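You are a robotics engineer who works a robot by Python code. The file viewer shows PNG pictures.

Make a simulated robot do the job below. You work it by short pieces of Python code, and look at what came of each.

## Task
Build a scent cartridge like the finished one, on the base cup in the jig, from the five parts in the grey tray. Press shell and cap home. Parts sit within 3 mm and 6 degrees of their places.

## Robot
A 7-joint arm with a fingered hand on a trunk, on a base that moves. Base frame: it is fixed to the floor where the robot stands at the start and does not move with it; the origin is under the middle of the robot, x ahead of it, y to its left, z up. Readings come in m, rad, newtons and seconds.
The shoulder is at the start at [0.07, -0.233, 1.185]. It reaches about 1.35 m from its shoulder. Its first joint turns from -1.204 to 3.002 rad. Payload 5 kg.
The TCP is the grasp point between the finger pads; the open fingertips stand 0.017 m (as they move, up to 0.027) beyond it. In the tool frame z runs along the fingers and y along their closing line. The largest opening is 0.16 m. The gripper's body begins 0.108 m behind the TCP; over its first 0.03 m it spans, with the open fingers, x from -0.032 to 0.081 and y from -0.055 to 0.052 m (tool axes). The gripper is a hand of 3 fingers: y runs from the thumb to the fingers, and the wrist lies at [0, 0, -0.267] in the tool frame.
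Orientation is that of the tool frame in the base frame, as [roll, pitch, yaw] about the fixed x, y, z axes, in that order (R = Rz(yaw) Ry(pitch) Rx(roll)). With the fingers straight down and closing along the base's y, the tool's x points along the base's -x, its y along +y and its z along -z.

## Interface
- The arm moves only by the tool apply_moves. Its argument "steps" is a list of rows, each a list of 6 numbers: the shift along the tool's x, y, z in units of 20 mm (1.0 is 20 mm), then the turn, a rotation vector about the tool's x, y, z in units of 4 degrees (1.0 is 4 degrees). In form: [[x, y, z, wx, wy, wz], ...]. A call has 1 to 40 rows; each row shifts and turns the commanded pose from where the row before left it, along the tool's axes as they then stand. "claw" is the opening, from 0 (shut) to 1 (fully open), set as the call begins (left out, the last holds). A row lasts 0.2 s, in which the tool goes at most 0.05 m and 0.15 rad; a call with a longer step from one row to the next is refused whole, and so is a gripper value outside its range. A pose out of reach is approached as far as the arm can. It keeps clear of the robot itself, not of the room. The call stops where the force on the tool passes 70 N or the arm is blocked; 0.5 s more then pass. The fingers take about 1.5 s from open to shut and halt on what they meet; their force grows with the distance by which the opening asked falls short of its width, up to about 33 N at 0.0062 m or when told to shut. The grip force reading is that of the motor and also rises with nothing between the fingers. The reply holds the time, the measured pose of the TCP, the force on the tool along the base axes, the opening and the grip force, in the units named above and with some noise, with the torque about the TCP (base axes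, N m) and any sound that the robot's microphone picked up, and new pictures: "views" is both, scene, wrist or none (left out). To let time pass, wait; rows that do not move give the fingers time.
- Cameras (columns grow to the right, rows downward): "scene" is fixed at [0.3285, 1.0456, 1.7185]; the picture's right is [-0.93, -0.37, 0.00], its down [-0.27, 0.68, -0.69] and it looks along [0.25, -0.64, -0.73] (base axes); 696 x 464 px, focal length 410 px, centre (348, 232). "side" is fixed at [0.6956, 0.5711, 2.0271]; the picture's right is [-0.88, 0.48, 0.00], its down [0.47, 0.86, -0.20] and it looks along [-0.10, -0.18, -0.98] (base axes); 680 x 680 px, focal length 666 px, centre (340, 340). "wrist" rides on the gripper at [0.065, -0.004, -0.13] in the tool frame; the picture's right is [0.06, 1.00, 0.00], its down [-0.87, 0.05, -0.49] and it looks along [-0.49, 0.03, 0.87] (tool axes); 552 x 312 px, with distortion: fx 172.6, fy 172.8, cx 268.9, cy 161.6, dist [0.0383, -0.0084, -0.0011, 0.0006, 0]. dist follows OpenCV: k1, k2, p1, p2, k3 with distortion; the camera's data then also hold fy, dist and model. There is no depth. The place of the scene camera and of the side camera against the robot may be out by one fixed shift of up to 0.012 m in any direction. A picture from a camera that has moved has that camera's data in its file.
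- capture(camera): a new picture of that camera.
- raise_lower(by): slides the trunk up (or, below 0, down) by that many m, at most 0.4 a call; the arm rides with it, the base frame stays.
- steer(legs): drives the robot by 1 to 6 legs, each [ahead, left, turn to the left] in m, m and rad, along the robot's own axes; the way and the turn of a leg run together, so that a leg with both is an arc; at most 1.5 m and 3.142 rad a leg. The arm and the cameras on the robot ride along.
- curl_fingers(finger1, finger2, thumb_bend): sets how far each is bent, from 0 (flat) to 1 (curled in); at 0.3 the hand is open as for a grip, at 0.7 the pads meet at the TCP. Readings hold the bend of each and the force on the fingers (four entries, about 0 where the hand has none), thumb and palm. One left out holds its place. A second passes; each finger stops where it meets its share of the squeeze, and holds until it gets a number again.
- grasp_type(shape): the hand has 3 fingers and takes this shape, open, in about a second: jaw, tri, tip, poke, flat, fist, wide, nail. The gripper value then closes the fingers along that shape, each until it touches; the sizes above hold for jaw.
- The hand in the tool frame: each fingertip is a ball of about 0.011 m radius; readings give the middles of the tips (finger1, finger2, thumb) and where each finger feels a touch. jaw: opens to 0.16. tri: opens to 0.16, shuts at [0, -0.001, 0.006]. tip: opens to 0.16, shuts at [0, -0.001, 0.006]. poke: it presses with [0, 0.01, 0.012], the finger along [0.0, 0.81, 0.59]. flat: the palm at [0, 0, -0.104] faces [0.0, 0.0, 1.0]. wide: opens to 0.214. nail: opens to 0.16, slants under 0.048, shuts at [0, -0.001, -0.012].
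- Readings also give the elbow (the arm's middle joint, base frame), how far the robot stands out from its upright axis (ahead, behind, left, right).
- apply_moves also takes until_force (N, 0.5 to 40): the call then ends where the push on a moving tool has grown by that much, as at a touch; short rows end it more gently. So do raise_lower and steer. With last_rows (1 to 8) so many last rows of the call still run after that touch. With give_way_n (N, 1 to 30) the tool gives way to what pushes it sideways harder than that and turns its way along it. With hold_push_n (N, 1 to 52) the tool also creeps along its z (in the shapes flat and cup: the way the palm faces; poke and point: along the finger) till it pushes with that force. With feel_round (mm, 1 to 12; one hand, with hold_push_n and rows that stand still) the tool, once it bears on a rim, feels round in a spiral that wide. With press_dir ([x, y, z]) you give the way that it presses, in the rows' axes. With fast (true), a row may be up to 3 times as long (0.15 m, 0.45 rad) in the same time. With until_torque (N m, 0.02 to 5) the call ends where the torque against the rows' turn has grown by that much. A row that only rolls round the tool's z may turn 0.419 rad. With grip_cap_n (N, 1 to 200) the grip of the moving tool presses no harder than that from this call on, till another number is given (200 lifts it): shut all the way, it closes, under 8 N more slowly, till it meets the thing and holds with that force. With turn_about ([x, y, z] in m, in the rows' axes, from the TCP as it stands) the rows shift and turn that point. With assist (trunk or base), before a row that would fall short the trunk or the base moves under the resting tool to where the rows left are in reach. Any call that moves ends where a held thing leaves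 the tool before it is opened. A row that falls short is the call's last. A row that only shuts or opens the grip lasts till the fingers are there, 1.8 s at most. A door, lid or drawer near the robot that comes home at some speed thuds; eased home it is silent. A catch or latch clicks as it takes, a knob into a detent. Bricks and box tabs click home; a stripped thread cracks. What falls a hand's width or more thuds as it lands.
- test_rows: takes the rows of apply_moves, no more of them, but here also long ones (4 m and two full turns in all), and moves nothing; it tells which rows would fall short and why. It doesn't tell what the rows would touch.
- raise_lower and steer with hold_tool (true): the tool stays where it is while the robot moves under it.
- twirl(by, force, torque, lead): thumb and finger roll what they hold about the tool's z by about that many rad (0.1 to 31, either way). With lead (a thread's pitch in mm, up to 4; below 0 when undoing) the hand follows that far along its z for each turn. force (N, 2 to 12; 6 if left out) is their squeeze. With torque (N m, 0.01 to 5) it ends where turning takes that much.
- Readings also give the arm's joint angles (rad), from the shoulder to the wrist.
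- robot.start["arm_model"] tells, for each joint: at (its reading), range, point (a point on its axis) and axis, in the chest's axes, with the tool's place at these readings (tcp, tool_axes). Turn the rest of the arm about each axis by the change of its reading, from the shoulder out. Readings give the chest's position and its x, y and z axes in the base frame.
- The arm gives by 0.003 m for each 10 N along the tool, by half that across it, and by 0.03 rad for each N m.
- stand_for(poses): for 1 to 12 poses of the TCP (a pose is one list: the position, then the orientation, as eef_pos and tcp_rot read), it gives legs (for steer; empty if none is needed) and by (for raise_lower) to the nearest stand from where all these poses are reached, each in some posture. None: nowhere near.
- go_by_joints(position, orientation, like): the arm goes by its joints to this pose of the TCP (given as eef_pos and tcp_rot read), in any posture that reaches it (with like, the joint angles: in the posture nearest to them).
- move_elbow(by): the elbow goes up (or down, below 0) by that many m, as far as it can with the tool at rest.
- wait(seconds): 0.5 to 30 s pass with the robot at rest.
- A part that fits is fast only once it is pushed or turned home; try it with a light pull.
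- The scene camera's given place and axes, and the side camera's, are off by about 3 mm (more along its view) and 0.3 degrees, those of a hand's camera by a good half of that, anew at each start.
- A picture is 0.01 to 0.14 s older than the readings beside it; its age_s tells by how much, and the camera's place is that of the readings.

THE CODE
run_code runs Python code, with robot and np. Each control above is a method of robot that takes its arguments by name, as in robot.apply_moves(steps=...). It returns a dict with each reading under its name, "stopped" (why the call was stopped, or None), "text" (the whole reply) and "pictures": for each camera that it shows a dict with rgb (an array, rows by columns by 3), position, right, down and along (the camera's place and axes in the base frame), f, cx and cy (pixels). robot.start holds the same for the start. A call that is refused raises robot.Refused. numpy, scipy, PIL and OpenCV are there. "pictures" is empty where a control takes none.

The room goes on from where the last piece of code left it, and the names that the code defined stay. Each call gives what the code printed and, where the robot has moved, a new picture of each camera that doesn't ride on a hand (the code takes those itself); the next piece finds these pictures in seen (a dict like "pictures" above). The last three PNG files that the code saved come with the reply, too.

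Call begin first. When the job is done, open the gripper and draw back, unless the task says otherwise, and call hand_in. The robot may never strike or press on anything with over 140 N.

Request:
begin()

```text
The code runs in /workdir/runs/start0.
time_s: 0.0
eef_pos: [0.9406, -0.1932, 1.144]
tcp_rot: [3.141, 0.0, 3.14]
force: [0.0, 0.4, -0.4]
ft_torque: [-0.02, -0.02, -0.01]
width: 0.1597
finger_force: 0.0
shape: jaw
bend: [0.3, 0.3, 0.3]
finger forces: [0.0, 0.0, 0.1, 0.1, 0.0, 0.0]
fingertips: [[0.0152, 0.0897, 0.0072], [-0.0157, 0.0897, 0.0073], [0.0005, -0.0915, 0.005]]
joint angles: [2.251, -0.33, 2.367, 1.121, 1.401, 0.796, 2.545]
elbow: [0.5072, -0.0764, 1.5051]
trunk travel left (down, up): [-0.575, 0.365]
robot x, y, heading: [0.0015, -0.0014, 0.005]
stands out: [1.003, 0.28, 0.28, 0.331]
chest position: [0.0066, -0.0031, 1.1858]
chest axes: [[1.0, 0.0, -0.0052], [0.0, 1.0, 0.0017], [0.0052, -0.0017, 1.0]]
at 0 s; pictures: scene, side
```

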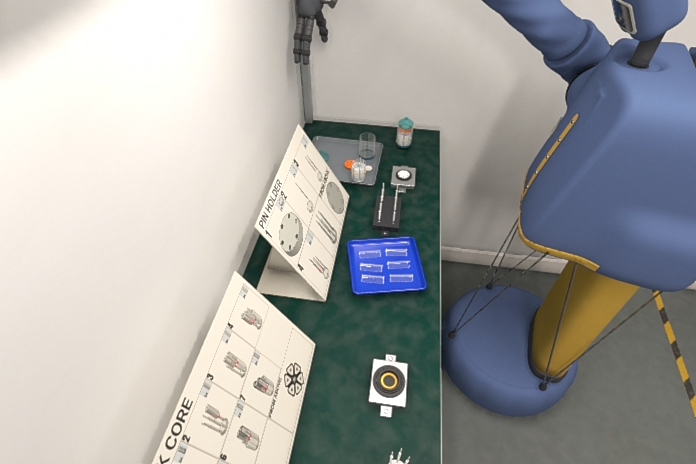

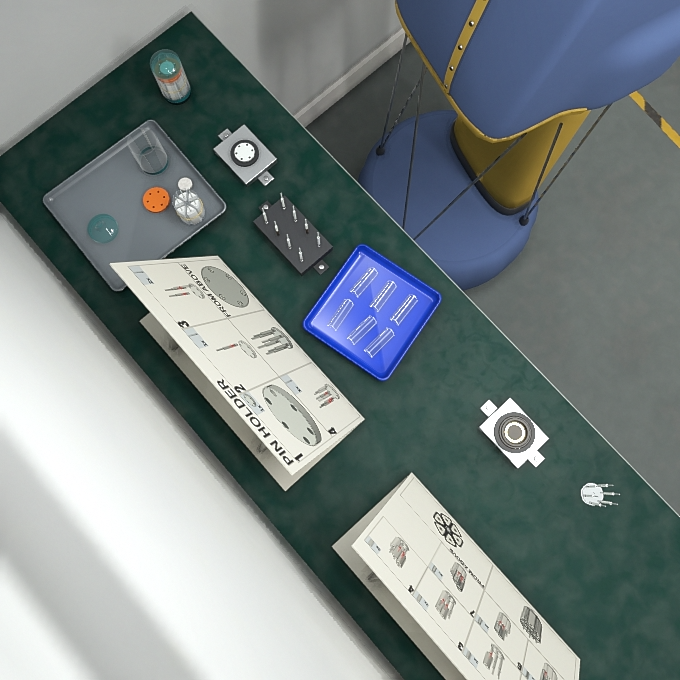

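```python
import numpy as np, cv2
from PIL import Image
s=robot.start
print(s.keys())
for k,v in s['pictures'].items():
    print(k,{a:(b if a!='rgb' else b.shape) for a,b in v.items()})
print(s['arm_model'])
def crop(p,box,sc,name):
    im=Image.fromarray(np.asarray(p['rgb']).astype(np.uint8)).crop(box)
    im=im.resize((int(im.width*sc),int(im.height*sc)),Image.BICUBIC); im.save(name)
crop(s['pictures']['side'],(30,20,330,320),3.5,'a.png')
crop(s['pictures']['scene'],(290,100,450,250),6,'b.png')
w=robot.capture(camera='wrist')
print(w.keys())
p=w['pictures']['wrist']
print({a:(b if a!='rgb' else b.shape) for a,b in p.items()})
crop(p,(0,0,552,312),2,'c.png')
```

```text
dict_keys(['stopped', 'text', 'time_s', 'eef_pos', 'tcp_rot', 'force', 'ft_torque', 'width', 'finger_force', 'shape', 'bend', 'finger forces', 'fingertips', 'joint angles', 'elbow', 'trunk travel left (down, up)', 'robot x, y, heading', 'stands out', 'chest position', 'chest axes', 'pictures', 'arm_model'])
scene {'position': array([0.3285, 1.0456, 1.7185]), 'right': array([-0.9306, -0.3661,  0.    ]), 'down': array([-0.2661,  0.6764, -0.6868]), 'along': array([ 0.2514, -0.6391, -0.7269]), 'f': 410.4, 'cx': 348.0, 'cy': 232.0, 'age_s': 0.064, 'rgb': (464, 696, 3)}
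wrist {'position': array([ 0.8762, -0.1983,  1.2753]), 'right': array([-0.0625,  0.9981,  0.    ]), 'down': array([0.8699, 0.0544, 0.4902]), 'along': array([ 0.4892,  0.0307, -0.8716]), 'f': 172.6, 'cx': 268.9, 'cy': 161.6, 'fy': 172.8, 'dist': array([ 0.0383, -0.0084, -0.0011,  0.0006,  0.    ]), 'model': 'radial', 'age_s': 0.032, 'rgb': (312, 552, 3)}
side {'position': array([0.6956, 0.5711, 2.0271]), 'right': array([-0.8761,  0.4822,  0.    ]), 'down': array([ 0.4724,  0.8582, -0.201 ]), 'along': array([-0.0969, -0.1761, -0.9796]), 'f': 666.1, 'cx': 340.0, 'cy': 340.0, 'age_s': 0.11, 'rgb': (680, 680, 3)}
{'at': [2.25113, -0.33039, 2.36667, 1.12102, 1.4022, 0.79535, 2.54486], 'range': [[-1.15192, 2.96706], [-0.40143, 2.56563], [-2.56563, 2.56563], [0.03491, 2.51327], [-1.46608, 1.46608], [-2.00713, 2.00713], [-3.00197, 3.00197]], 'point': [[0.0638, -0.1432, 0.0011], [0.0638, -0.2312, 0.0013], [0.1871, -0.1763, 0.1021], [0.4986, -0.0734, 0.3219], [0.8881, -0.2446, 0.3034], [0.9266, -0.1891, 0.2376], [0.9271, -0.1892, 0.1826]], 'axis': [[0.0, -1.0, 0.0017], [0.6332, -0.0013, -0.774], [0.7322, 0.3254, 0.5984], [0.2636, 0.6747, -0.6894], [0.3863, 0.581, 0.7163], [-0.8272, 0.5619, -0.0097], [0.0098, -0.0028, -0.9999]], 'slides': [False, False, False, False, False, False, False], 'tcp': [0.9292, -0.1898, -0.0291], 'tool_axes': [[-1.0, -0.0001, -0.0098], [-0.0001, 1.0, -0.0028], [0.0098, -0.0028, -0.9999]]}
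dict_keys(['stopped', 'text', 'taken', 'pictures'])
{'position': array([ 0.8762, -0.1983,  1.2753]), 'right': array([-0.0625,  0.9981,  0.    ]), 'down': array([0.8699, 0.0544, 0.4902]), 'along': array([ 0.4892,  0.0307, -0.8716]), 'f': 172.6, 'cx': 268.9, 'cy': 161.6, 'fy': 172.8, 'dist': array([ 0.0383, -0.0084, -0.0011,  0.0006,  0.    ]), 'model': 'radial', 'age_s': 0.032, 'rgb': (312, 552, 3)}
at 0 s; pictures: a.png, b.png, c.png
```

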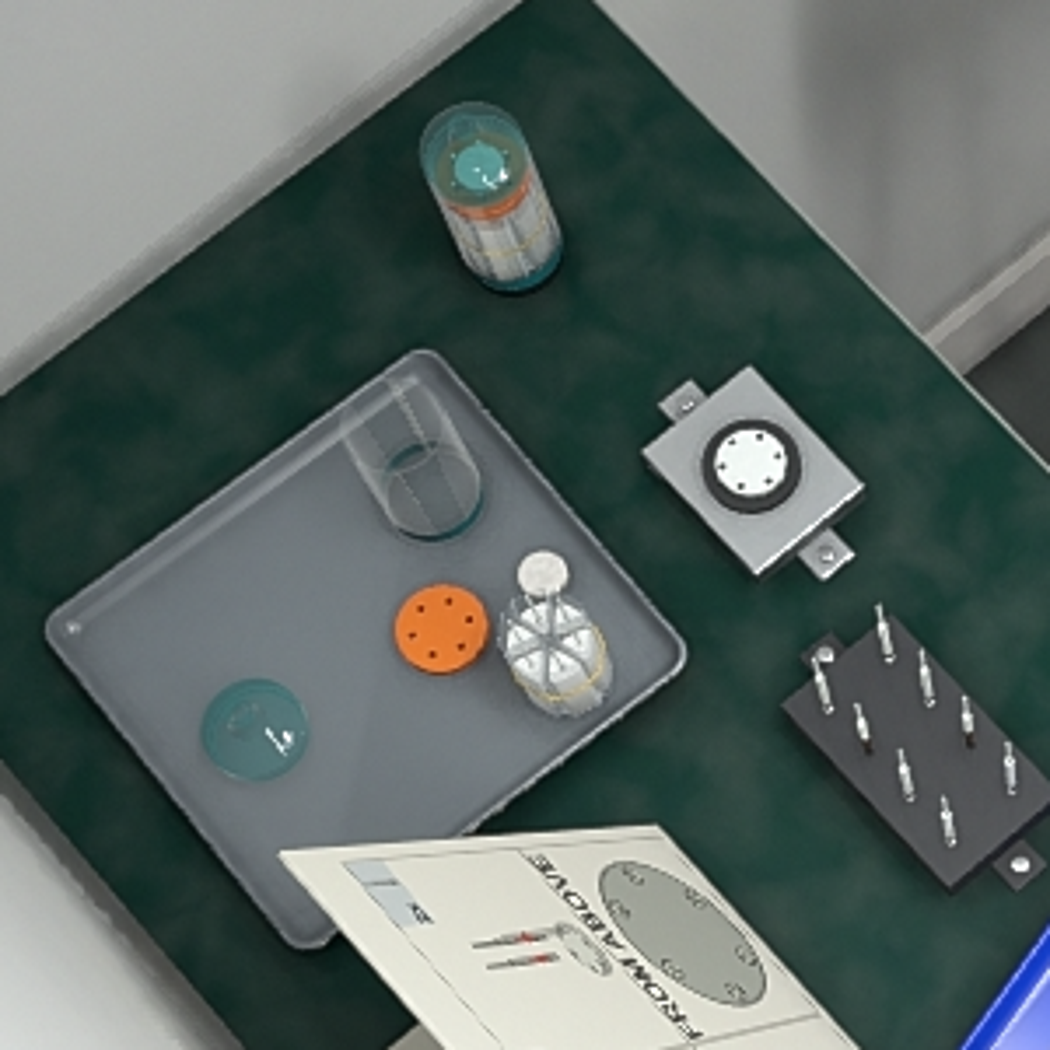

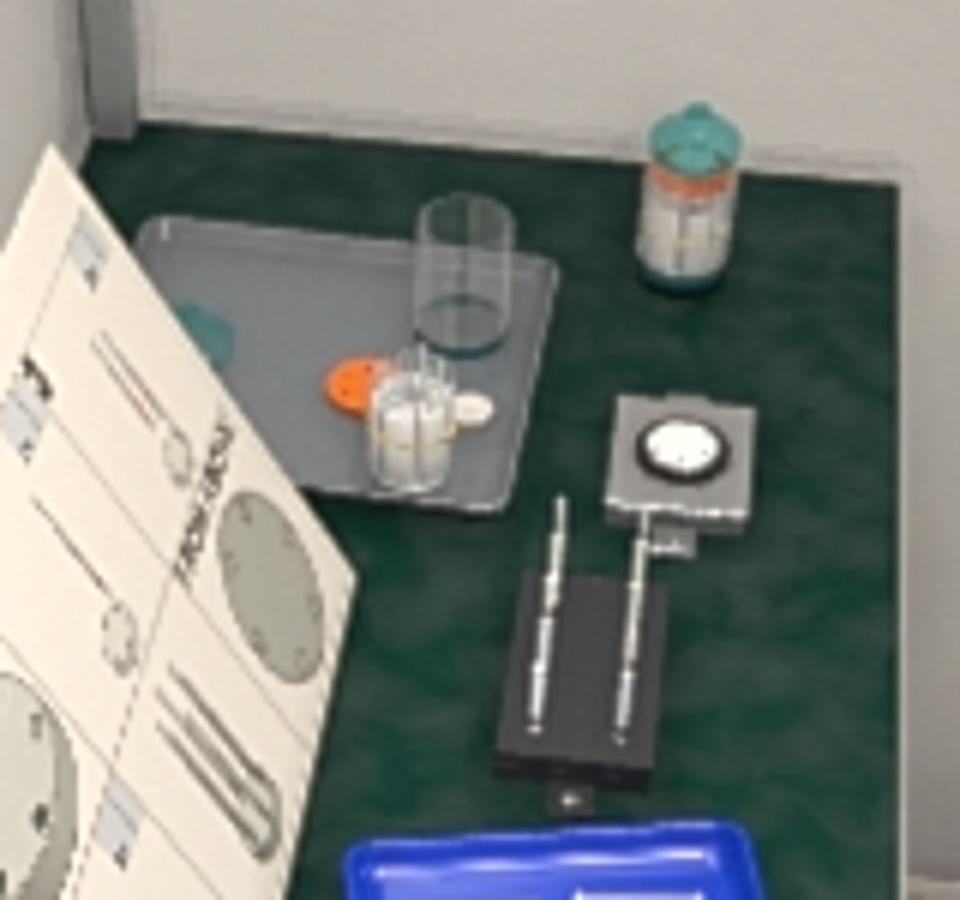

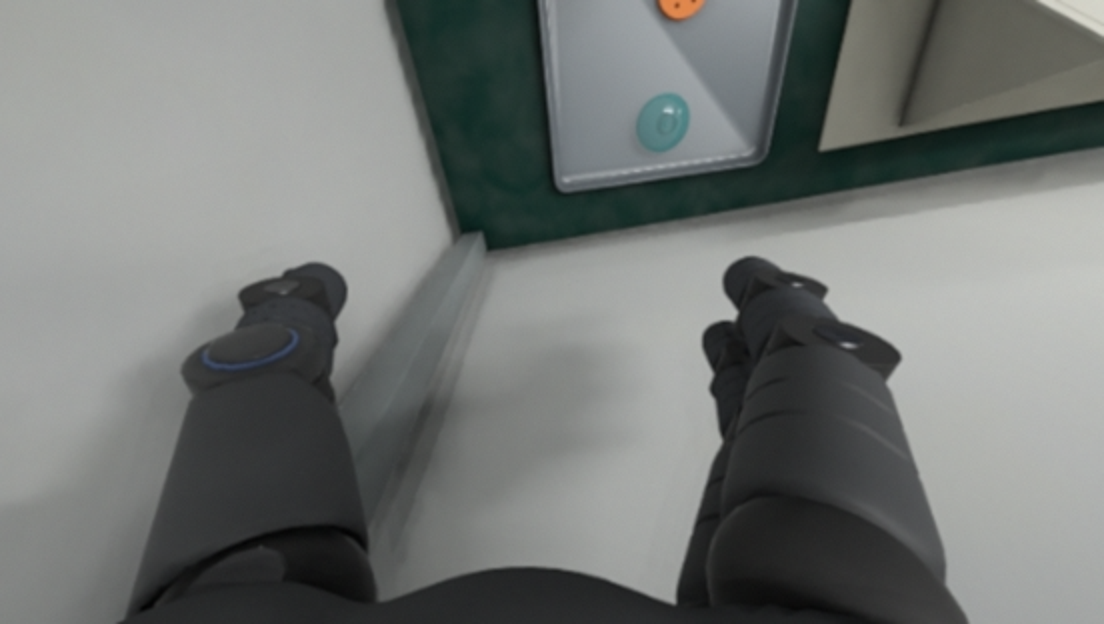

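```python
from scipy.spatial.transform import Rotation as Rot
def ray(p,u,v):
    if 'dist' in p:
        K=np.array([[p['f'],0,p['cx']],[0,p['fy'],p['cy']],[0,0,1]])
        x,y=cv2.undistortPoints(np.array([[[u,v]]],float),K,np.array(p['dist']))[0,0]
    else:
        x=(u-p['cx'])/p['f'];y=(v-p['cy'])/p['f']
    d=x*p['right']+y*p['down']+p['along']
    return np.array(p['position']),d/np.linalg.norm(d)
def onz(p,u,v,z):
    o,d=ray(p,u,v);return o+d*(z-o[2])/d[2]
def tri(*obs):
    A=np.zeros((3,3));b=np.zeros(3);rs=[ray(*o) for o in obs]
    for o,d in rs:
        M=np.eye(3)-np.outer(d,d);A+=M;b+=M@o
    X=np.linalg.solve(A,b)
    return X,[float(np.linalg.norm(np.cross(X-o,d))) for o,d in rs]
def proj(p,X):
    X=np.atleast_2d(X)-p['position']
    c=np.stack([X@p['right'],X@p['down'],X@p['along']],1)
    if 'dist' in p:
        K=np.array([[p['f'],0,p['cx']],[0,p['fy'],p['cy']],[0,0,1]])
        return cv2.projectPoints(c.reshape(-1,1,3),np.zeros(3),np.zeros(3),K,np.array(p['dist']))[0].reshape(-1,2)
    return np.stack([p['cx']+p['f']*c[:,0]/c[:,2],p['cy']+p['f']*c[:,1]/c[:,2]],1)
np.set_printoptions(precision=4,suppress=True,linewidth=150)
S=s['pictures']['side'];C=s['pictures']['scene']
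a=lambda x,y:(S,30+x/3.5,20+y/3.5)
b=lambda x,y:(C,290+x/6,100+y/6)
for n,i,j in [('jig',(751,463),(683,446)),('orange',(441,628),(360,385)),('white',(543,572),(472,408)),('tablecorner',(565,-25),(900,185)),('finish top',(470,135),(697,110)),('shell bottom',(432,490),(462,325)),('shell top',(392,425),(465,220)),('core',(548,640),(412,395))]:
    print(n,tri(a(*i),b(*j)))
print('jig2',tri((S,514,432),(C,388,380)))
print('pins',tri((S,594,494),(C,399,462)))
crop(S,(400,340,680,680),3,'a.png')
crop(C,(140,230,460,464),3.5,'b.png')
```

```text
jig (array([ 0.5588, -0.0631,  0.8263]), [0.0009641024641820176, 0.0009641024641820362])
orange (array([ 0.7551, -0.0614,  0.8171]), [0.0010947178868923634, 0.001094717886892503])
white (array([ 0.6889, -0.0676,  0.8134]), [0.0014237352662799512, 0.00142373526627996])
tablecorner (array([ 0.5081, -0.4105,  0.8027]), [0.002139229339735604, 0.0021392293397358396])
finish top (array([ 0.6142, -0.2484,  0.9271]), [0.001164037050079776, 0.0011640370500800375])
shell bottom (array([ 0.7217, -0.1415,  0.8145]), [0.0014851817317595882, 0.0014851817317594828])
shell top (array([ 0.7224, -0.1411,  0.89  ]), [0.0015346323192430501, 0.001534632319242946])
core (array([ 0.7041, -0.0049,  0.8635]), [0.0011176755605310136, 0.0011176755605310387])
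jig2 (array([0.3869, 0.6527, 0.8308]), [0.0007322697162498487, 0.0007322697162498998])
pins (array([0.3211, 0.8072, 0.8432]), [0.003700019473233119, 0.0037000194732331702])
at 0 s; pictures: a.png, b.png
```

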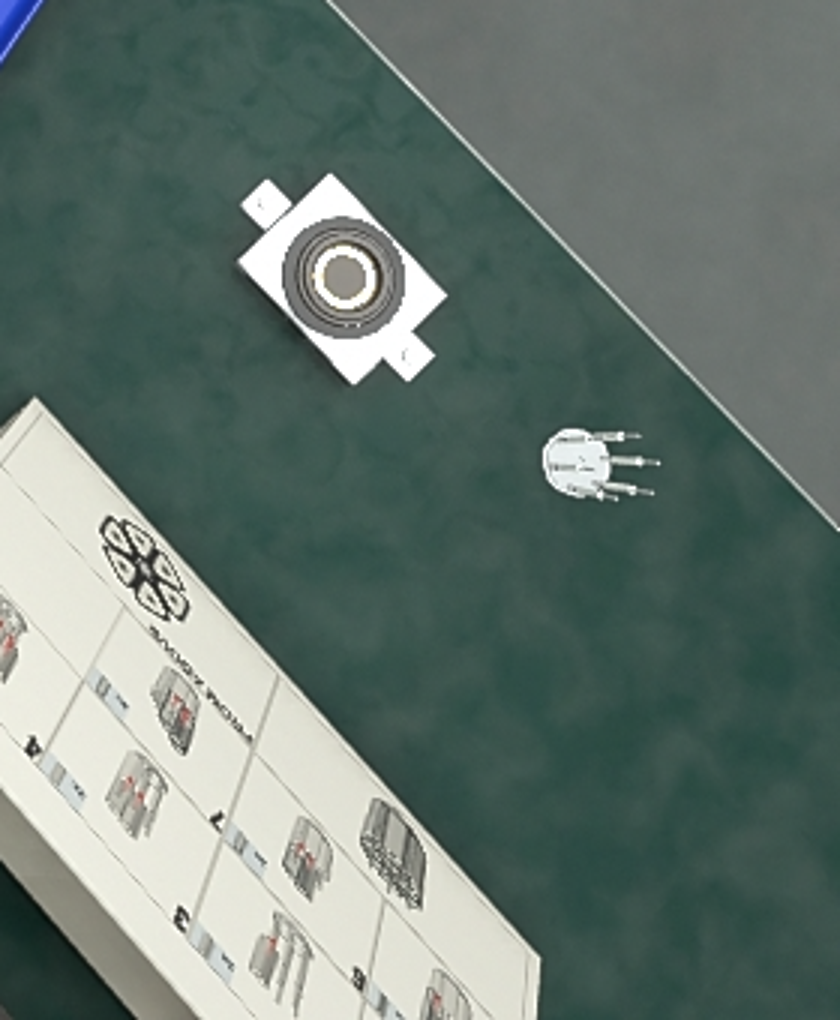

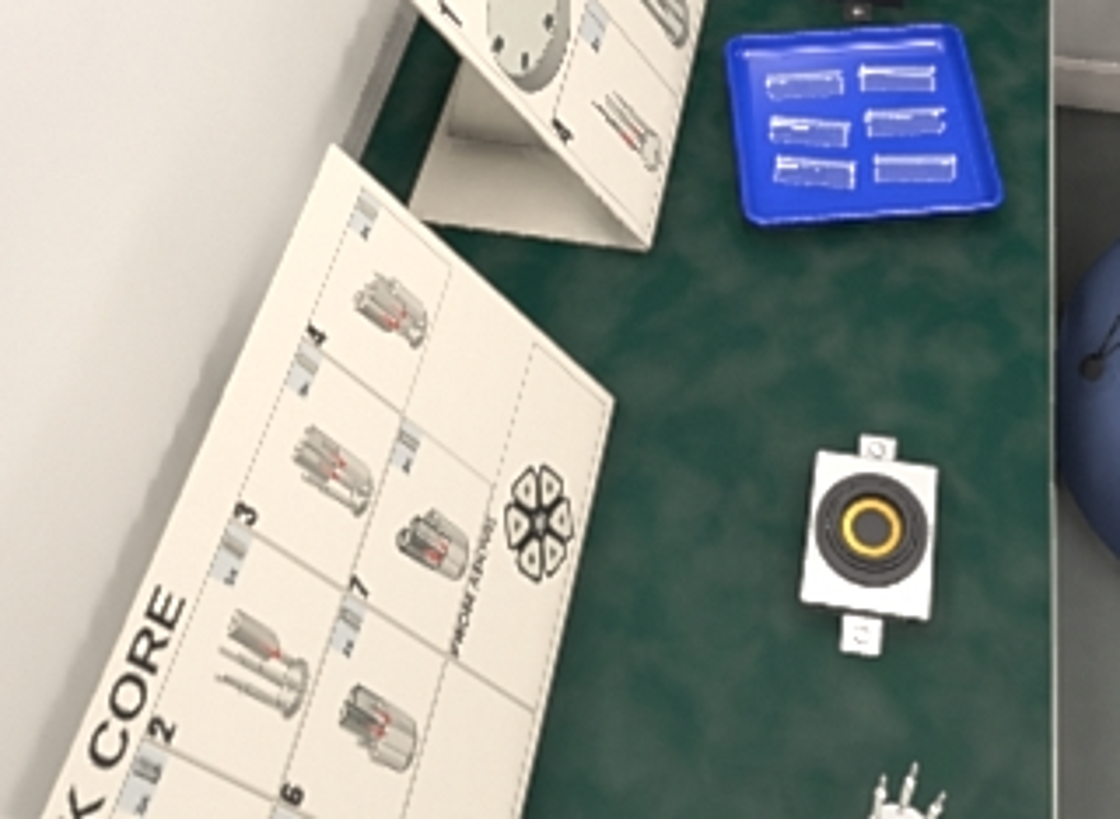

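```python
def ortho(p,x0,x1,y0,y1,z,res,name=None,grid=0.1):
    # up=+x, left=+y
    xs=np.arange(x1,x0,-res);ys=np.arange(y1,y0,-res)
    X,Y=np.meshgrid(xs,ys,indexing='ij')
    P=np.stack([X.ravel(),Y.ravel(),np.full(X.size,z)],1)
    uv=proj(p,P).astype(np.float32).reshape(X.shape+(2,))
    im=cv2.remap(np.asarray(p['rgb']).astype(np.uint8),uv[...,0],uv[...,1],cv2.INTER_CUBIC)
    im=np.ascontiguousarray(im)
    if grid:
        for x in np.arange(np.ceil(x0/grid)*grid,x1,grid):
            r=int(round((x1-x)/res));cv2.line(im,(0,r),(im.shape[1],r),(255,0,0),1);cv2.putText(im,'%.3f'%x,(2,r-2),0,0.4,(255,255,0),1)
        for y in np.arange(np.ceil(y0/grid)*grid,y1,grid):
            c=int(round((y1-y)/res));cv2.line(im,(c,0),(c,im.shape[0]),(255,0,0),1);cv2.putText(im,'%.3f'%y,(c+2,12),0,0.4,(255,255,0),1)
    if name: Image.fromarray(im).save(name)
    return im
ortho(S,0.0,1.2,-0.5,1.3,0.803,0.0014,'a.png')
for n,i,j in [('board1 TL',(S,110,262),(C,298,124)),('board1 TR',(S,289,475),(C,255,227)),('board2 TL',(S,352,543),(C,235,271))]:
    print(n,tri(i,j))
```

```text
board1 TL (array([0.846 , 0.1267, 1.0687]), [0.00029758475819376405, 0.00029758475819399634])
board1 TR (array([0.7556, 0.5324, 1.0629]), [0.002909736912060579, 0.0029097369120604203])
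board2 TL (array([0.7241, 0.6574, 1.0694]), [0.00041633262337529236, 0.0004163326233752752])
at 0 s; pictures: a.png
```

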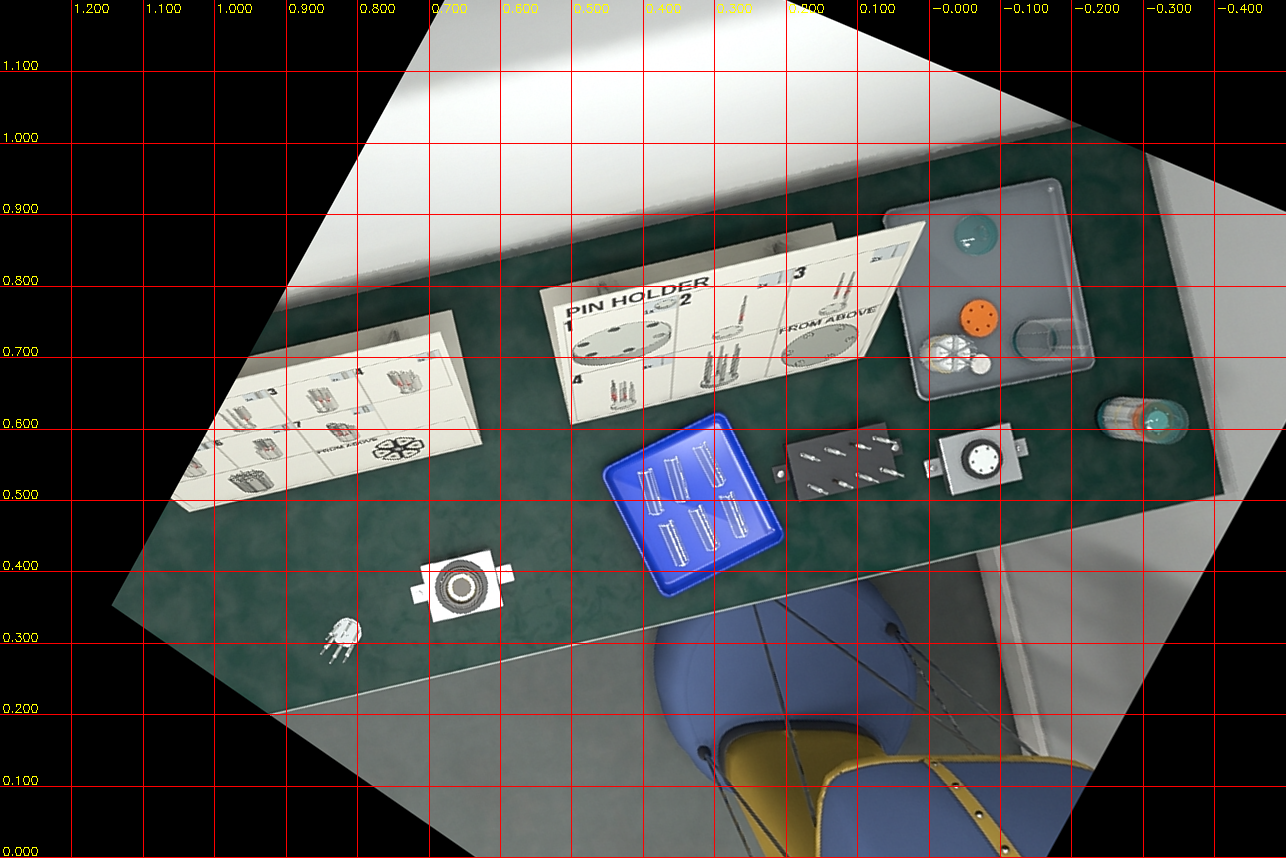

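```python
last=dict(robot.start)
def Rm(rpy): return Rot.from_euler('xyz',rpy).as_matrix()
def pose(): return np.array(last['eef_pos'],float),Rm(last['tcp_rot'])
def upd(r):
    global last
    if 'eef_pos' in r: last=r
    return r
def st(r=None):
    r=r or last
    print('t',r['time_s'],'pos',np.array(r['eef_pos']),'rot',np.array(r['tcp_rot']),'F',r['force'],'T',r['ft_torque'],'w',r['width'],'ff',r['finger_force'],'stop',r['stopped'])
def rows_between(p0,R0,p1,R1,step=0.02,astep=0.1,nmin=1):
    rv=Rot.from_matrix(R0.T@R1).as_rotvec()
    n=int(max(nmin,np.ceil(np.linalg.norm(p1-p0)/step),np.ceil(np.linalg.norm(rv)/astep)))
    rows=[];R=R0.copy();dR=Rot.from_rotvec(rv/n).as_matrix()
    for i in range(n):
        d=R.T@((p1-p0)/n)
        rows.append(list(d/0.02)+list(np.degrees(rv/n)/4));R=R@dR
    return [[float(x) for x in r] for r in rows]
def Rdown(yaw_deg,tilt=0,roll=0):
    # yaw 0: camera on the robot's side looking along +x; tilt>0 tips the fingers forward (away from camera side)
    R0=np.array([[-1,0,0],[0,1,0],[0,0,-1.]])
    return Rot.from_euler('z',yaw_deg,degrees=True).as_matrix()@Rot.from_euler('y',-tilt,degrees=True).as_matrix()@Rot.from_euler('x',roll,degrees=True).as_matrix()@R0
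def goto(p,R=None,step=0.025,astep=0.1,test=False,quiet=False,**kw):
    p0,R0=pose();p=np.array(p,float);R=R0 if R is None else R
    rows=rows_between(p0,R0,p,R,step,astep)
    if test:
        return robot.test_rows(steps=rows_between(p0,R0,p,R,0.05,0.15))['text']
    while rows:
        r=upd(robot.apply_moves(steps=rows[:40],**kw));rows=rows[40:]
        if r['stopped']: break
    if not quiet: st()
    return r
pics={}
def snap(name,sc=2,cam='wrist',box=None):
    p=robot.capture(camera=cam)['pictures'][cam];pics[name]=p
    h,w_=p['rgb'].shape[:2]
    crop(p,box or (0,0,w_,h),sc,name+'.png');return p
TH=13.1
U=np.array([np.cos(np.radians(TH)),np.sin(np.radians(TH)),0]);V=np.array([-U[1],U[0],0]);Z=np.array([0,0,1.])
print(Rdown(0,30))
print(goto([0.75,-0.1,1.14],Rdown(TH),test=True))
r=goto([0.75,-0.1,1.14],Rdown(TH))
print(r['text'])
snap('w1');
```

```text
[[-0.866  0.     0.5  ]
 [ 0.     1.     0.   ]
 [-0.5    0.    -0.866]]
would fall short: row 1, 2, 3, 4, 5 (row 1: the arm would meet the robot's body; short by 0.038 m and 0.035 rad; another posture of the arm reaches the last pose; with assist the robot looks for a place from which the rows are in reach)
fingertips at the last pose, as now bent (base frame): [[0.714, -0.016, 1.135], [0.743, -0.009, 1.135], [0.77, -0.189, 1.137]]
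t 1.3 pos [ 0.9371 -0.1909  1.1454] rot [3.14 0.   3.14] F [-0.2, 0.4, 0.2] T [-0.03, -0.01, 0.01] w 0.1597 ff 0.0 stop None
time_s: 1.3
eef_pos: [0.9371, -0.1909, 1.1454]
tcp_rot: [3.14, 0.0, 3.14]
force: [-0.2, 0.4, 0.2]
ft_torque: [-0.03, -0.01, 0.01]
width: 0.1597
finger_force: 0.0
shape: jaw
bend: [0.3, 0.3, 0.3]
finger forces: [0.0, 0.0, 0.1, 0.1, 0.0, 0.1]
fingertips: [[0.0152, 0.0897, 0.0072], [-0.0157, 0.0897, 0.0073], [0.0005, -0.0915, 0.005]]
joint angles: [2.258, -0.339, 2.363, 1.136, 1.403, 0.791, 2.541]
elbow: [0.5033, -0.0719, 1.5053]
out of reach, approached as far as the arm can: row 1 (row 1: the arm would meet the robot's body; short by 0.021 m and 0.017 rad)
joints allow a turn about the tool's z of: [0.524, -5.585]
trunk travel left (down, up): [-0.575, 0.365]
robot x, y, heading: [0.0015, -0.0014, 0.005]
stands out: [0.998, 0.28, 0.28, 0.329]
chest position: [0.0065, -0.003, 1.1858]
chest axes: [[1.0, 0.0, -0.0051], [0.0, 1.0, 0.0016], [0.0051, -0.0016, 1.0]]
at 1 s; pictures: scene, side, w1.png
```

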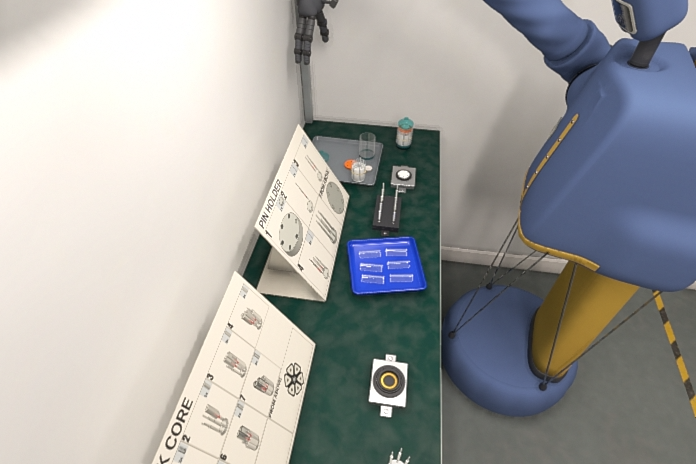

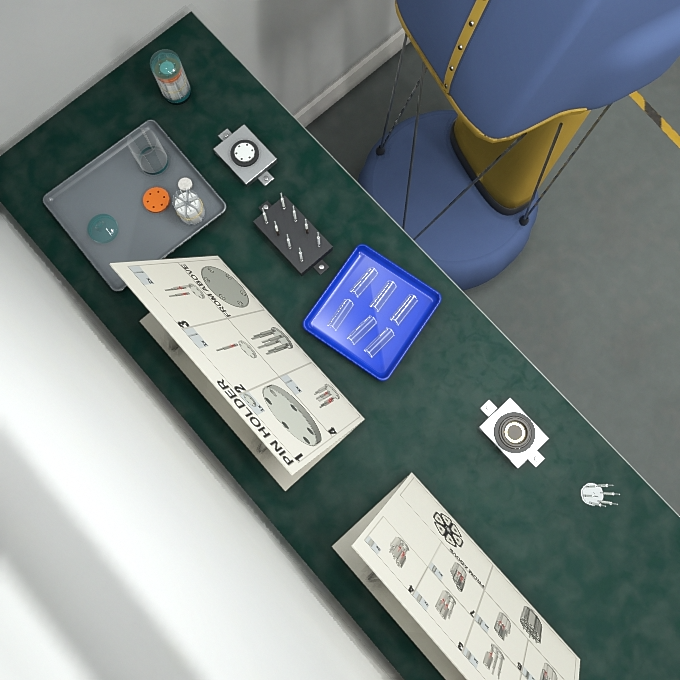

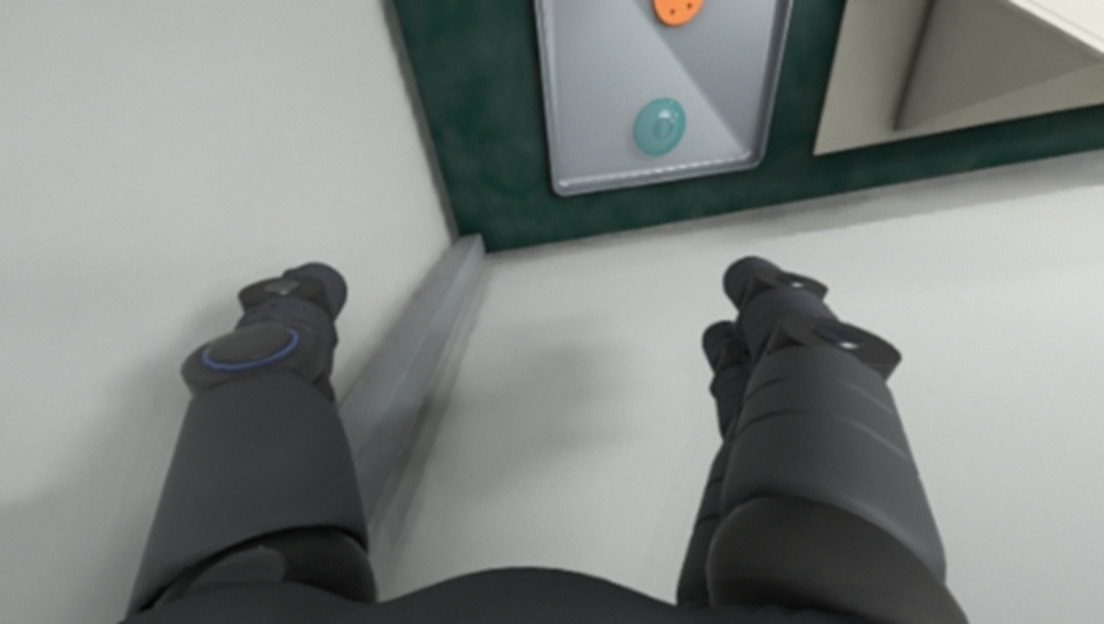

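```python
AM=robot.start['arm_model']
q0=np.array(AM['at']);AP=np.array(AM['point']);AA=np.array(AM['axis']);AA/=np.linalg.norm(AA,axis=1)[:,None];QR=np.array(AM['range'])
print(np.array(AM['tool_axes']))
def fk(q,chest=None,cax=None):
    chest=np.array(last['chest position']) if chest is None else chest
    cax=np.array(last['chest axes']).T if cax is None else cax
    R=np.eye(3);t=np.zeros(3);pts=[]
    for i in range(7):
        pts.append(chest+cax@(R@AP[i]+t))
        Ri=Rot.from_rotvec(AA[i]*(q[i]-q0[i])).as_matrix()
        t=R@(AP[i]-Ri@AP[i])+t;R=R@Ri
    return chest+cax@(R@np.array(AM['tcp'])+t),cax@R@np.array(AM['tool_axes']).T,np.array(pts)
print(fk(last['joint angles']))
r=upd(robot.raise_lower(by=0.08));st()
r=upd(robot.steer(legs=[[-0.14,0.06,0],[-0.02,0.28,0]]));st();print(r['text'])
snap('w1');
```

```text
[[-1.     -0.0001 -0.0098]
 [-0.0001  1.     -0.0028]
 [ 0.0098 -0.0028 -0.9999]]
(array([ 0.9313, -0.1911,  1.1535]), array([[-1.    ,  0.0013,  0.0047],
       [ 0.0013,  1.    , -0.0015],
       [-0.0047, -0.0015, -1.    ]]), array([[ 0.0703, -0.1462,  1.1863],
       [ 0.0703, -0.2342,  1.1864],
       [ 0.1931, -0.1781,  1.2872],
       [ 0.5034, -0.0724,  1.5073],
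       [ 0.8918, -0.2459,  1.4864],
       [ 0.9301, -0.1908,  1.4202],
       [ 0.9303, -0.1908,  1.3652]]))
t 2.8 pos [ 0.9384 -0.192   1.2243] rot [ 3.14  -0.002  3.14 ] F [0.3, 0.1, -1.4] T [0.02, 0.02, 0.03] w 0.1597 ff 0.1 stop None
t 5.9 pos [0.778  0.134  1.2252] rot [ 3.138 -0.002  3.134] F [1.0, 0.3, -0.5] T [0.03, -0.01, -0.01] w 0.1598 ff 0.1 stop None
time_s: 5.9
eef_pos: [0.778, 0.134, 1.2252]
tcp_rot: [3.138, -0.002, 3.134]
force: [1.0, 0.3, -0.5]
ft_torque: [0.03, -0.01, -0.01]
width: 0.1598
finger_force: 0.1
shape: jaw
bend: [0.3, 0.3, 0.3]
finger forces: [0.0, 0.1, 0.0, 0.0, 0.0, 0.0]
fingertips: [[0.0153, 0.0905, 0.0057], [-0.0152, 0.0897, 0.0059], [0.0005, -0.0915, 0.005]]
joint angles: [2.258, -0.335, 2.363, 1.131, 1.408, 0.794, 2.545]
elbow: [0.3433, 0.2572, 1.5826]
trunk travel left (down, up): [-0.652, 0.288]
robot x, y, heading: [-0.1569, 0.3338, -0.008]
stands out: [0.999, 0.28, 0.28, 0.332]
chest position: [-0.1509, 0.3322, 1.2624]
chest axes: [[1.0, -0.0083, -0.0053], [0.0083, 1.0, 0.0028], [0.0053, -0.0029, 1.0]]
at 6 s; pictures: scene, side, w1.png
```

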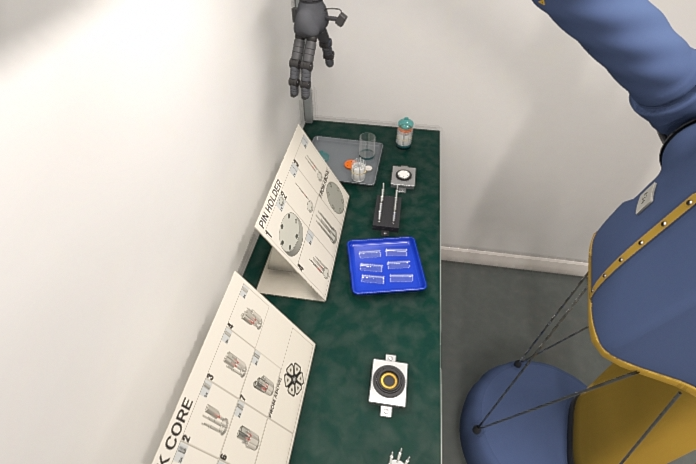

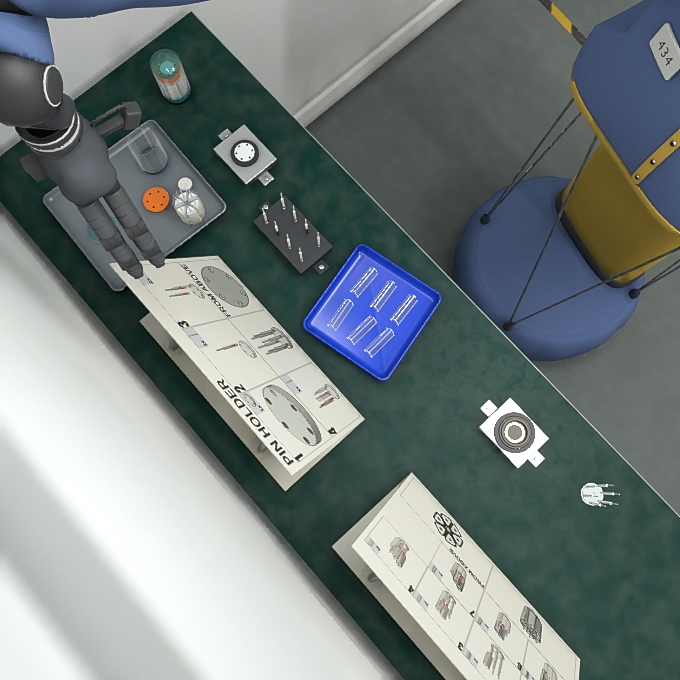

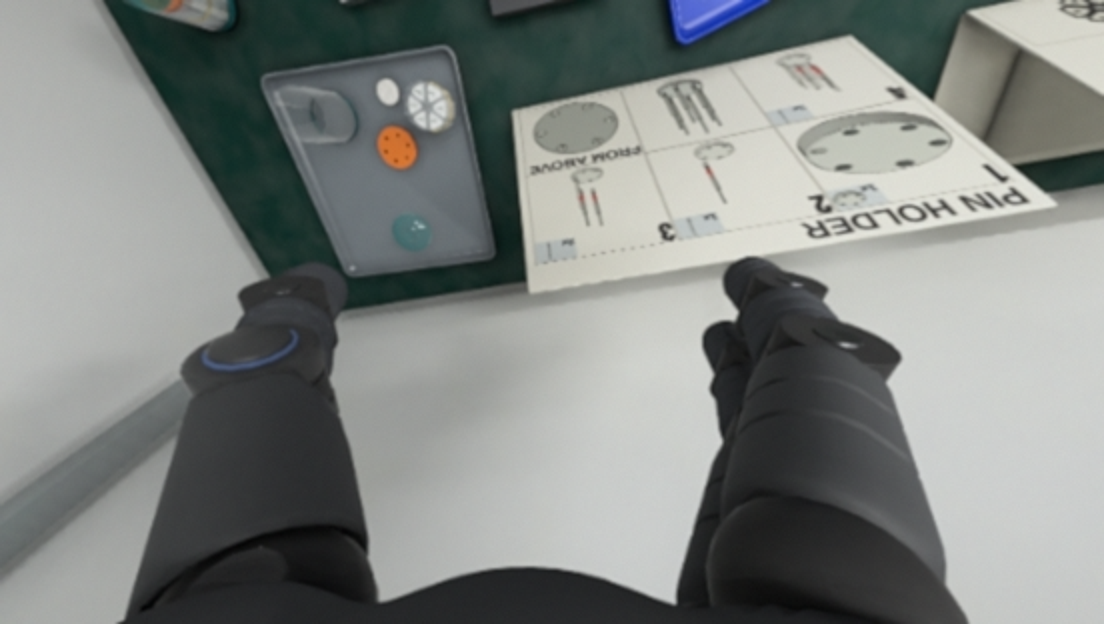

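```python
from scipy.optimize import least_squares
def ik(p,R,qi,chest=None,cax=None,w=0.002,qref=None):
    qref=np.array(qi) if qref is None else qref
    def f(q):
        P,Q,_=fk(q,chest,cax)
        return np.r_[P-p,0.3*Rot.from_matrix(Q@R.T).as_rotvec(),w*(q-qref)]
    r=least_squares(f,np.clip(qi,QR[:,0]+.01,QR[:,1]-.01),bounds=(QR[:,0],QR[:,1]))
    return r.x,np.linalg.norm(r.fun[:6])
rng=np.random.default_rng(0)
def sols(p,R,chest=None,cax=None,n=25):
    out=[]
    for i in range(n):
        q,e=ik(np.array(p),R,rng.uniform(QR[:,0],QR[:,1]),chest,cax)
        if e<2e-3: out.append((np.min(np.minimum(q-QR[:,0],QR[:,1]-q)),q,fk(q,chest,cax)[2][3]))
    out.sort(key=lambda x:-x[0]);return out
for m,q,e in sols([0.6,0.1,1.15],Rdown(0)): print(round(m,2),q,e)
```

```text
0.0 [ 2.5231  0.4204 -2.5655  1.824  -0.8916  0.6988  1.2003] [ 0.2371 -0.1131  1.6687]
0.0 [-0.8004  2.5656  0.9146  1.786  -1.259   0.5714  1.0796] [ 0.2743 -0.1838  1.5851]
0.0 [-0.8003  2.5656  0.9144  1.786  -1.2587  0.5715  1.0796] [ 0.2743 -0.1838  1.5851]
0.0 [ 2.1903  0.6431 -1.9827  1.7597 -1.4661  0.4717  1.0307] [ 0.3    -0.2121  1.5231]
0.0 [-0.7999  2.5656  0.9139  1.7863 -1.2582  0.5716  1.0797] [ 0.2742 -0.1838  1.5853]
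0.0 [ 2.1904  0.6431 -1.9829  1.7595 -1.4661  0.4719  1.0303] [ 0.3    -0.2121  1.5231]
at 6 s; pictures: none, as the robot has not moved
```

```python
def uv(u,v,z=0): return U*u+V*v+Z*z
def scan(p,R,chest,cax,n=14):
    out=[]
    mid=(QR[:,0]+QR[:,1])/2
    for i in range(n):
        qi=rng.uniform(QR[:,0],QR[:,1]) if i else np.array([1,0.8,-0.5,1.2,-1,0,0])
        def f(q):
            P,Q,_=fk(q,chest,cax)
            m=np.minimum(q-QR[:,0],QR[:,1]-q)
            return np.r_[P-p,0.3*Rot.from_matrix(Q@R.T).as_rotvec(),0.003*np.exp(-2*m)]
        r=least_squares(f,qi,bounds=(QR[:,0],QR[:,1]),max_nfev=60)
        if np.linalg.norm(r.fun[:6])<1e-3:
            q=r.x
            if not any(np.abs(q-o[1]).max()<0.3 for o in out): out.append((np.min(np.minimum(q-QR[:,0],QR[:,1]-q)),q,fk(q,chest,cax)[2][3]))
    out.sort(key=lambda x:-x[0]);return out
cax=Rot.from_euler('z',TH,degrees=True).as_matrix()
for cz in (1.35,1.52):
    ch=uv(0.0,0.3,cz)
    for n,p in [('tray',[0.72,-0.07,0.83]),('cap',[0.87,-0.06,0.83]),('jig',[0.387,0.653,0.86]),('jig hi',[0.387,0.653,1.05]),('mid hi',uv(0.55,0.15,1.05))]:
        print(cz,n)
        for m,q,e in scan(np.array(p),Rdown(TH),ch,cax,8)[:3]: print('   ',round(m,2),q,e)
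```

```text
1.35 tray
    0.3 [ 1.6491  1.1137 -2.0469  1.7143 -1.1677 -0.018   0.5879] [ 0.4286 -0.3317  1.3581]
    0.28 [ 1.7746 -0.1174  2.2349  1.7429  0.9116  0.1032  1.5523] [0.5776 0.2425 1.445 ]
    0.09 [-1.0594  2.3213  0.291   1.7658 -0.6504  0.1916  0.8068] [ 0.4862 -0.23    1.5136]
1.35 cap
    0.37 [ 1.6877 -0.0363  2.1898  1.3092  1.001   0.2684  1.8288] [0.595  0.1987 1.3982]
    0.32 [ 1.6278  0.8767 -2.0747  1.2804 -1.1413  0.1663  0.4297] [ 0.5146 -0.231   1.3577]
1.35 jig
    0.26 [ 1.7207 -0.1405 -2.0191  1.8167 -1.0778  0.0388  1.932 ] [0.554  0.3151 1.4202]
1.35 jig hi
    0.29 [ 2.073  -0.1077 -1.94    1.917  -1.0027  0.3365  2.0276] [0.5033 0.2862 1.6087]
1.35 mid hi
    0.19 [ 2.126   0.6257 -2.1351  2.3214 -1.1131  0.1866  1.6108] [ 0.5165 -0.1198  1.5867]
    0.01 [-0.9391  2.5598  0.9017  2.3239 -1.014   0.1981  1.6195] [ 0.5044 -0.103   1.6216]
1.52 tray
    0.46 [ 1.2747  1.0323 -1.8757  1.5166 -1.0076 -0.1174  0.4734] [ 0.4461 -0.3017  1.4198]
    0.29 [ 1.4711 -0.1149  2.1994  1.5272  0.9301 -0.068   1.7211] [0.5811 0.2407 1.4463]
1.52 cap
    0.45 [ 1.3239  0.7887 -1.9349  1.0547 -1.018   0.1039  0.3271] [ 0.5261 -0.1906  1.4082]
    0.4 [ 1.4043 -0.002   2.127   1.0574  1.0058  0.1157  2.0063] [0.5904 0.1762 1.4115]
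1.52 jig
    0.27 [ 1.3854 -0.127  -2.0427  1.6106 -1.1271 -0.1962  1.7362] [0.5496 0.3057 1.4052]
    0.08 [ 0.2167 -0.1206 -0.9051  1.6861  0.2932 -1.9303 -0.9393] [0.1657 0.208  0.9859]
1.52 jig hi
    0.26 [ 1.7592 -0.1396 -2.012   1.8337 -1.0701  0.0683  1.9477] [0.5511 0.314  1.6115]
1.52 mid hi
    0.28 [ 1.7798  0.615  -2.1423  2.2307 -1.107  -0.1237  1.5357] [ 0.5723 -0.102   1.6033]
at 6 s; pictures: none, as the robot has not moved
```

```python
i1=ortho(s['pictures']['scene'],-1.2,0.8,-1,1.5,0,0.004,grid=0.25)
i2=ortho(seen['side'],-1.2,0.8,-1,1.5,0,0.004,grid=0.25)
Image.fromarray(np.hstack([i1,i2])).save('a.png')
```

```text
at 6 s; pictures: a.png
```

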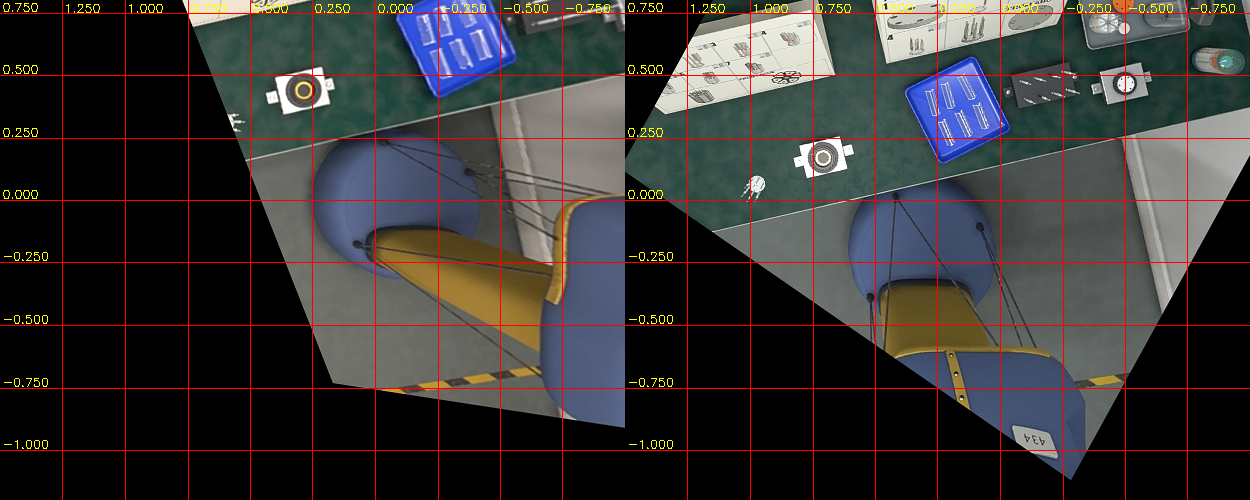

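```python
r=upd(robot.raise_lower(by=0.24));st()
r=upd(robot.steer(legs=[[-0.17,0.07,0],[0,0,0.235]]));st();print(r['robot x, y, heading'],r['chest position'])
p,R=pose();print(p@U,p@V)
tp=uv(0.55,p@V-0.1,1.35)
for m,q,e in scan(tp,Rdown(TH),None,None,10): print(round(m,2),q,e,e@U,e@V)
snap('w1');
```

```text
t 9.3 pos [0.7787 0.1335 1.4647] rot [ 3.139 -0.002  3.134] F [0.3, 0.6, 0.0] T [0.02, -0.03, 0.0] w 0.1598 ff 0.0 stop None
t 12.2 pos [0.6326 0.4285 1.4656] rot [ 3.139 -0.002 -2.918] F [-0.5, -0.1, -0.4] T [0.0, 0.0, -0.02] w 0.1598 ff 0.0 stop None
[-0.3254, 0.4063, 0.221] [-0.3173, 0.407, 1.5006]
0.7132572821374205 0.27396908489451915
0.21 [ 2.3075  0.6473 -2.2807  1.7584 -1.2519  0.5166  0.9822] [ 0.2185 -0.0318  1.7958] 0.20559232426967927 -0.08045023897108643
0.03 [-0.7722  2.5382  0.7491  1.7707 -1.1487  0.5607  1.0137] [ 0.2061 -0.0159  1.8237] 0.19709770784325759 -0.06219444231188118
0.0 [ 2.3987 -0.4009  2.4368  1.7912  0.9511  0.6306  1.8818] [0.1204 0.4715 1.8696] 0.22414406115450866 0.43189310214779986
at 12 s; pictures: scene, side, w1.png
```

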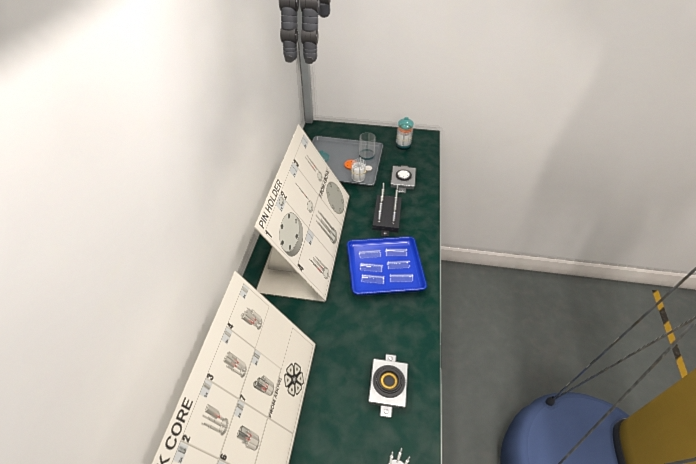

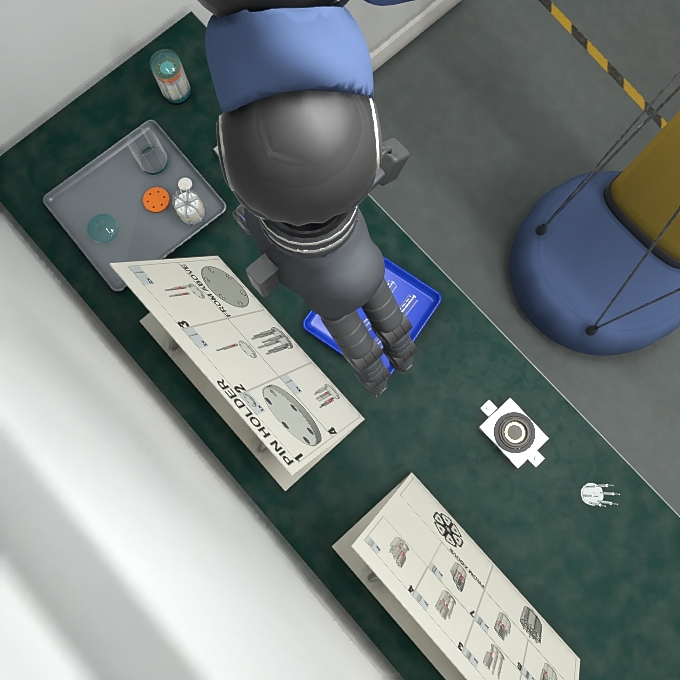

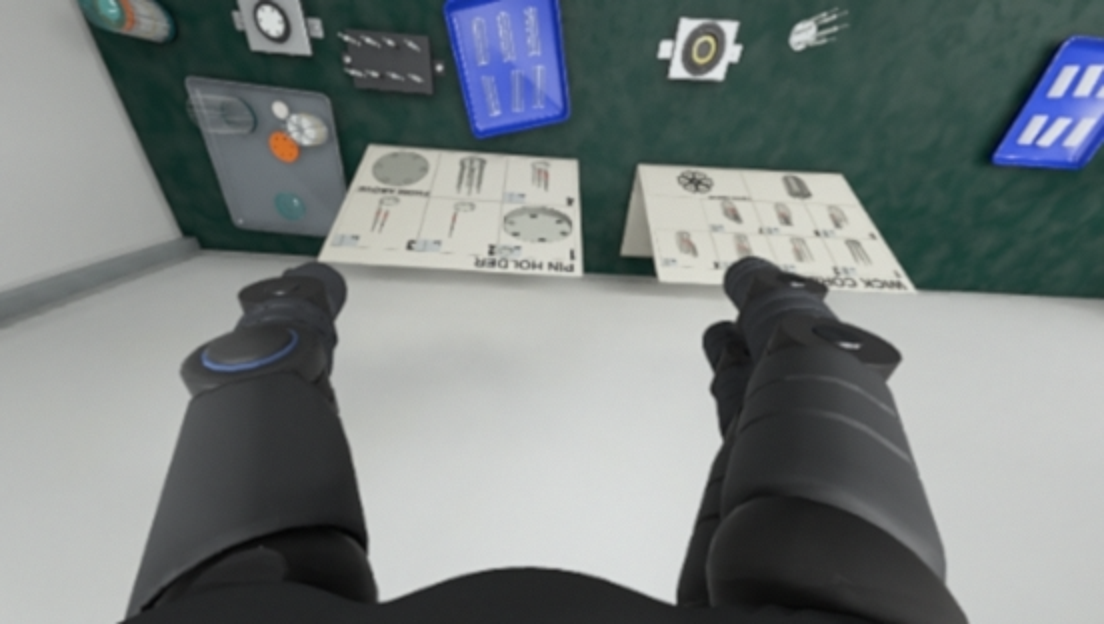

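```python
tp=uv(0.45,0.2,1.25)
ss=scan(tp,Rdown(TH),None,None,10)
for m,q,e in ss: print(round(m,2),q,e,e@U,e@V)
qq=[q for m,q,e in ss if q[2]<-1 and q[0]>0][0]
try:
    r=upd(robot.go_by_joints(position=[float(x) for x in tp],orientation=[float(x) for x in Rot.from_matrix(Rdown(TH)).as_euler('xyz')],like=[float(x) for x in qq]));print(r['text'])
except robot.Refused as e: print('refused',e)
snap('w1');
```

```text
0.26 [ 2.2062  0.7595 -2.2119  2.0531 -1.2094  0.3152  1.2002] [ 0.2262 -0.0802  1.7373] 0.2021656260284843 -0.12938671734750246
refused it found no way there; nothing moved
at 12 s; pictures: scene, side, w1.png
```

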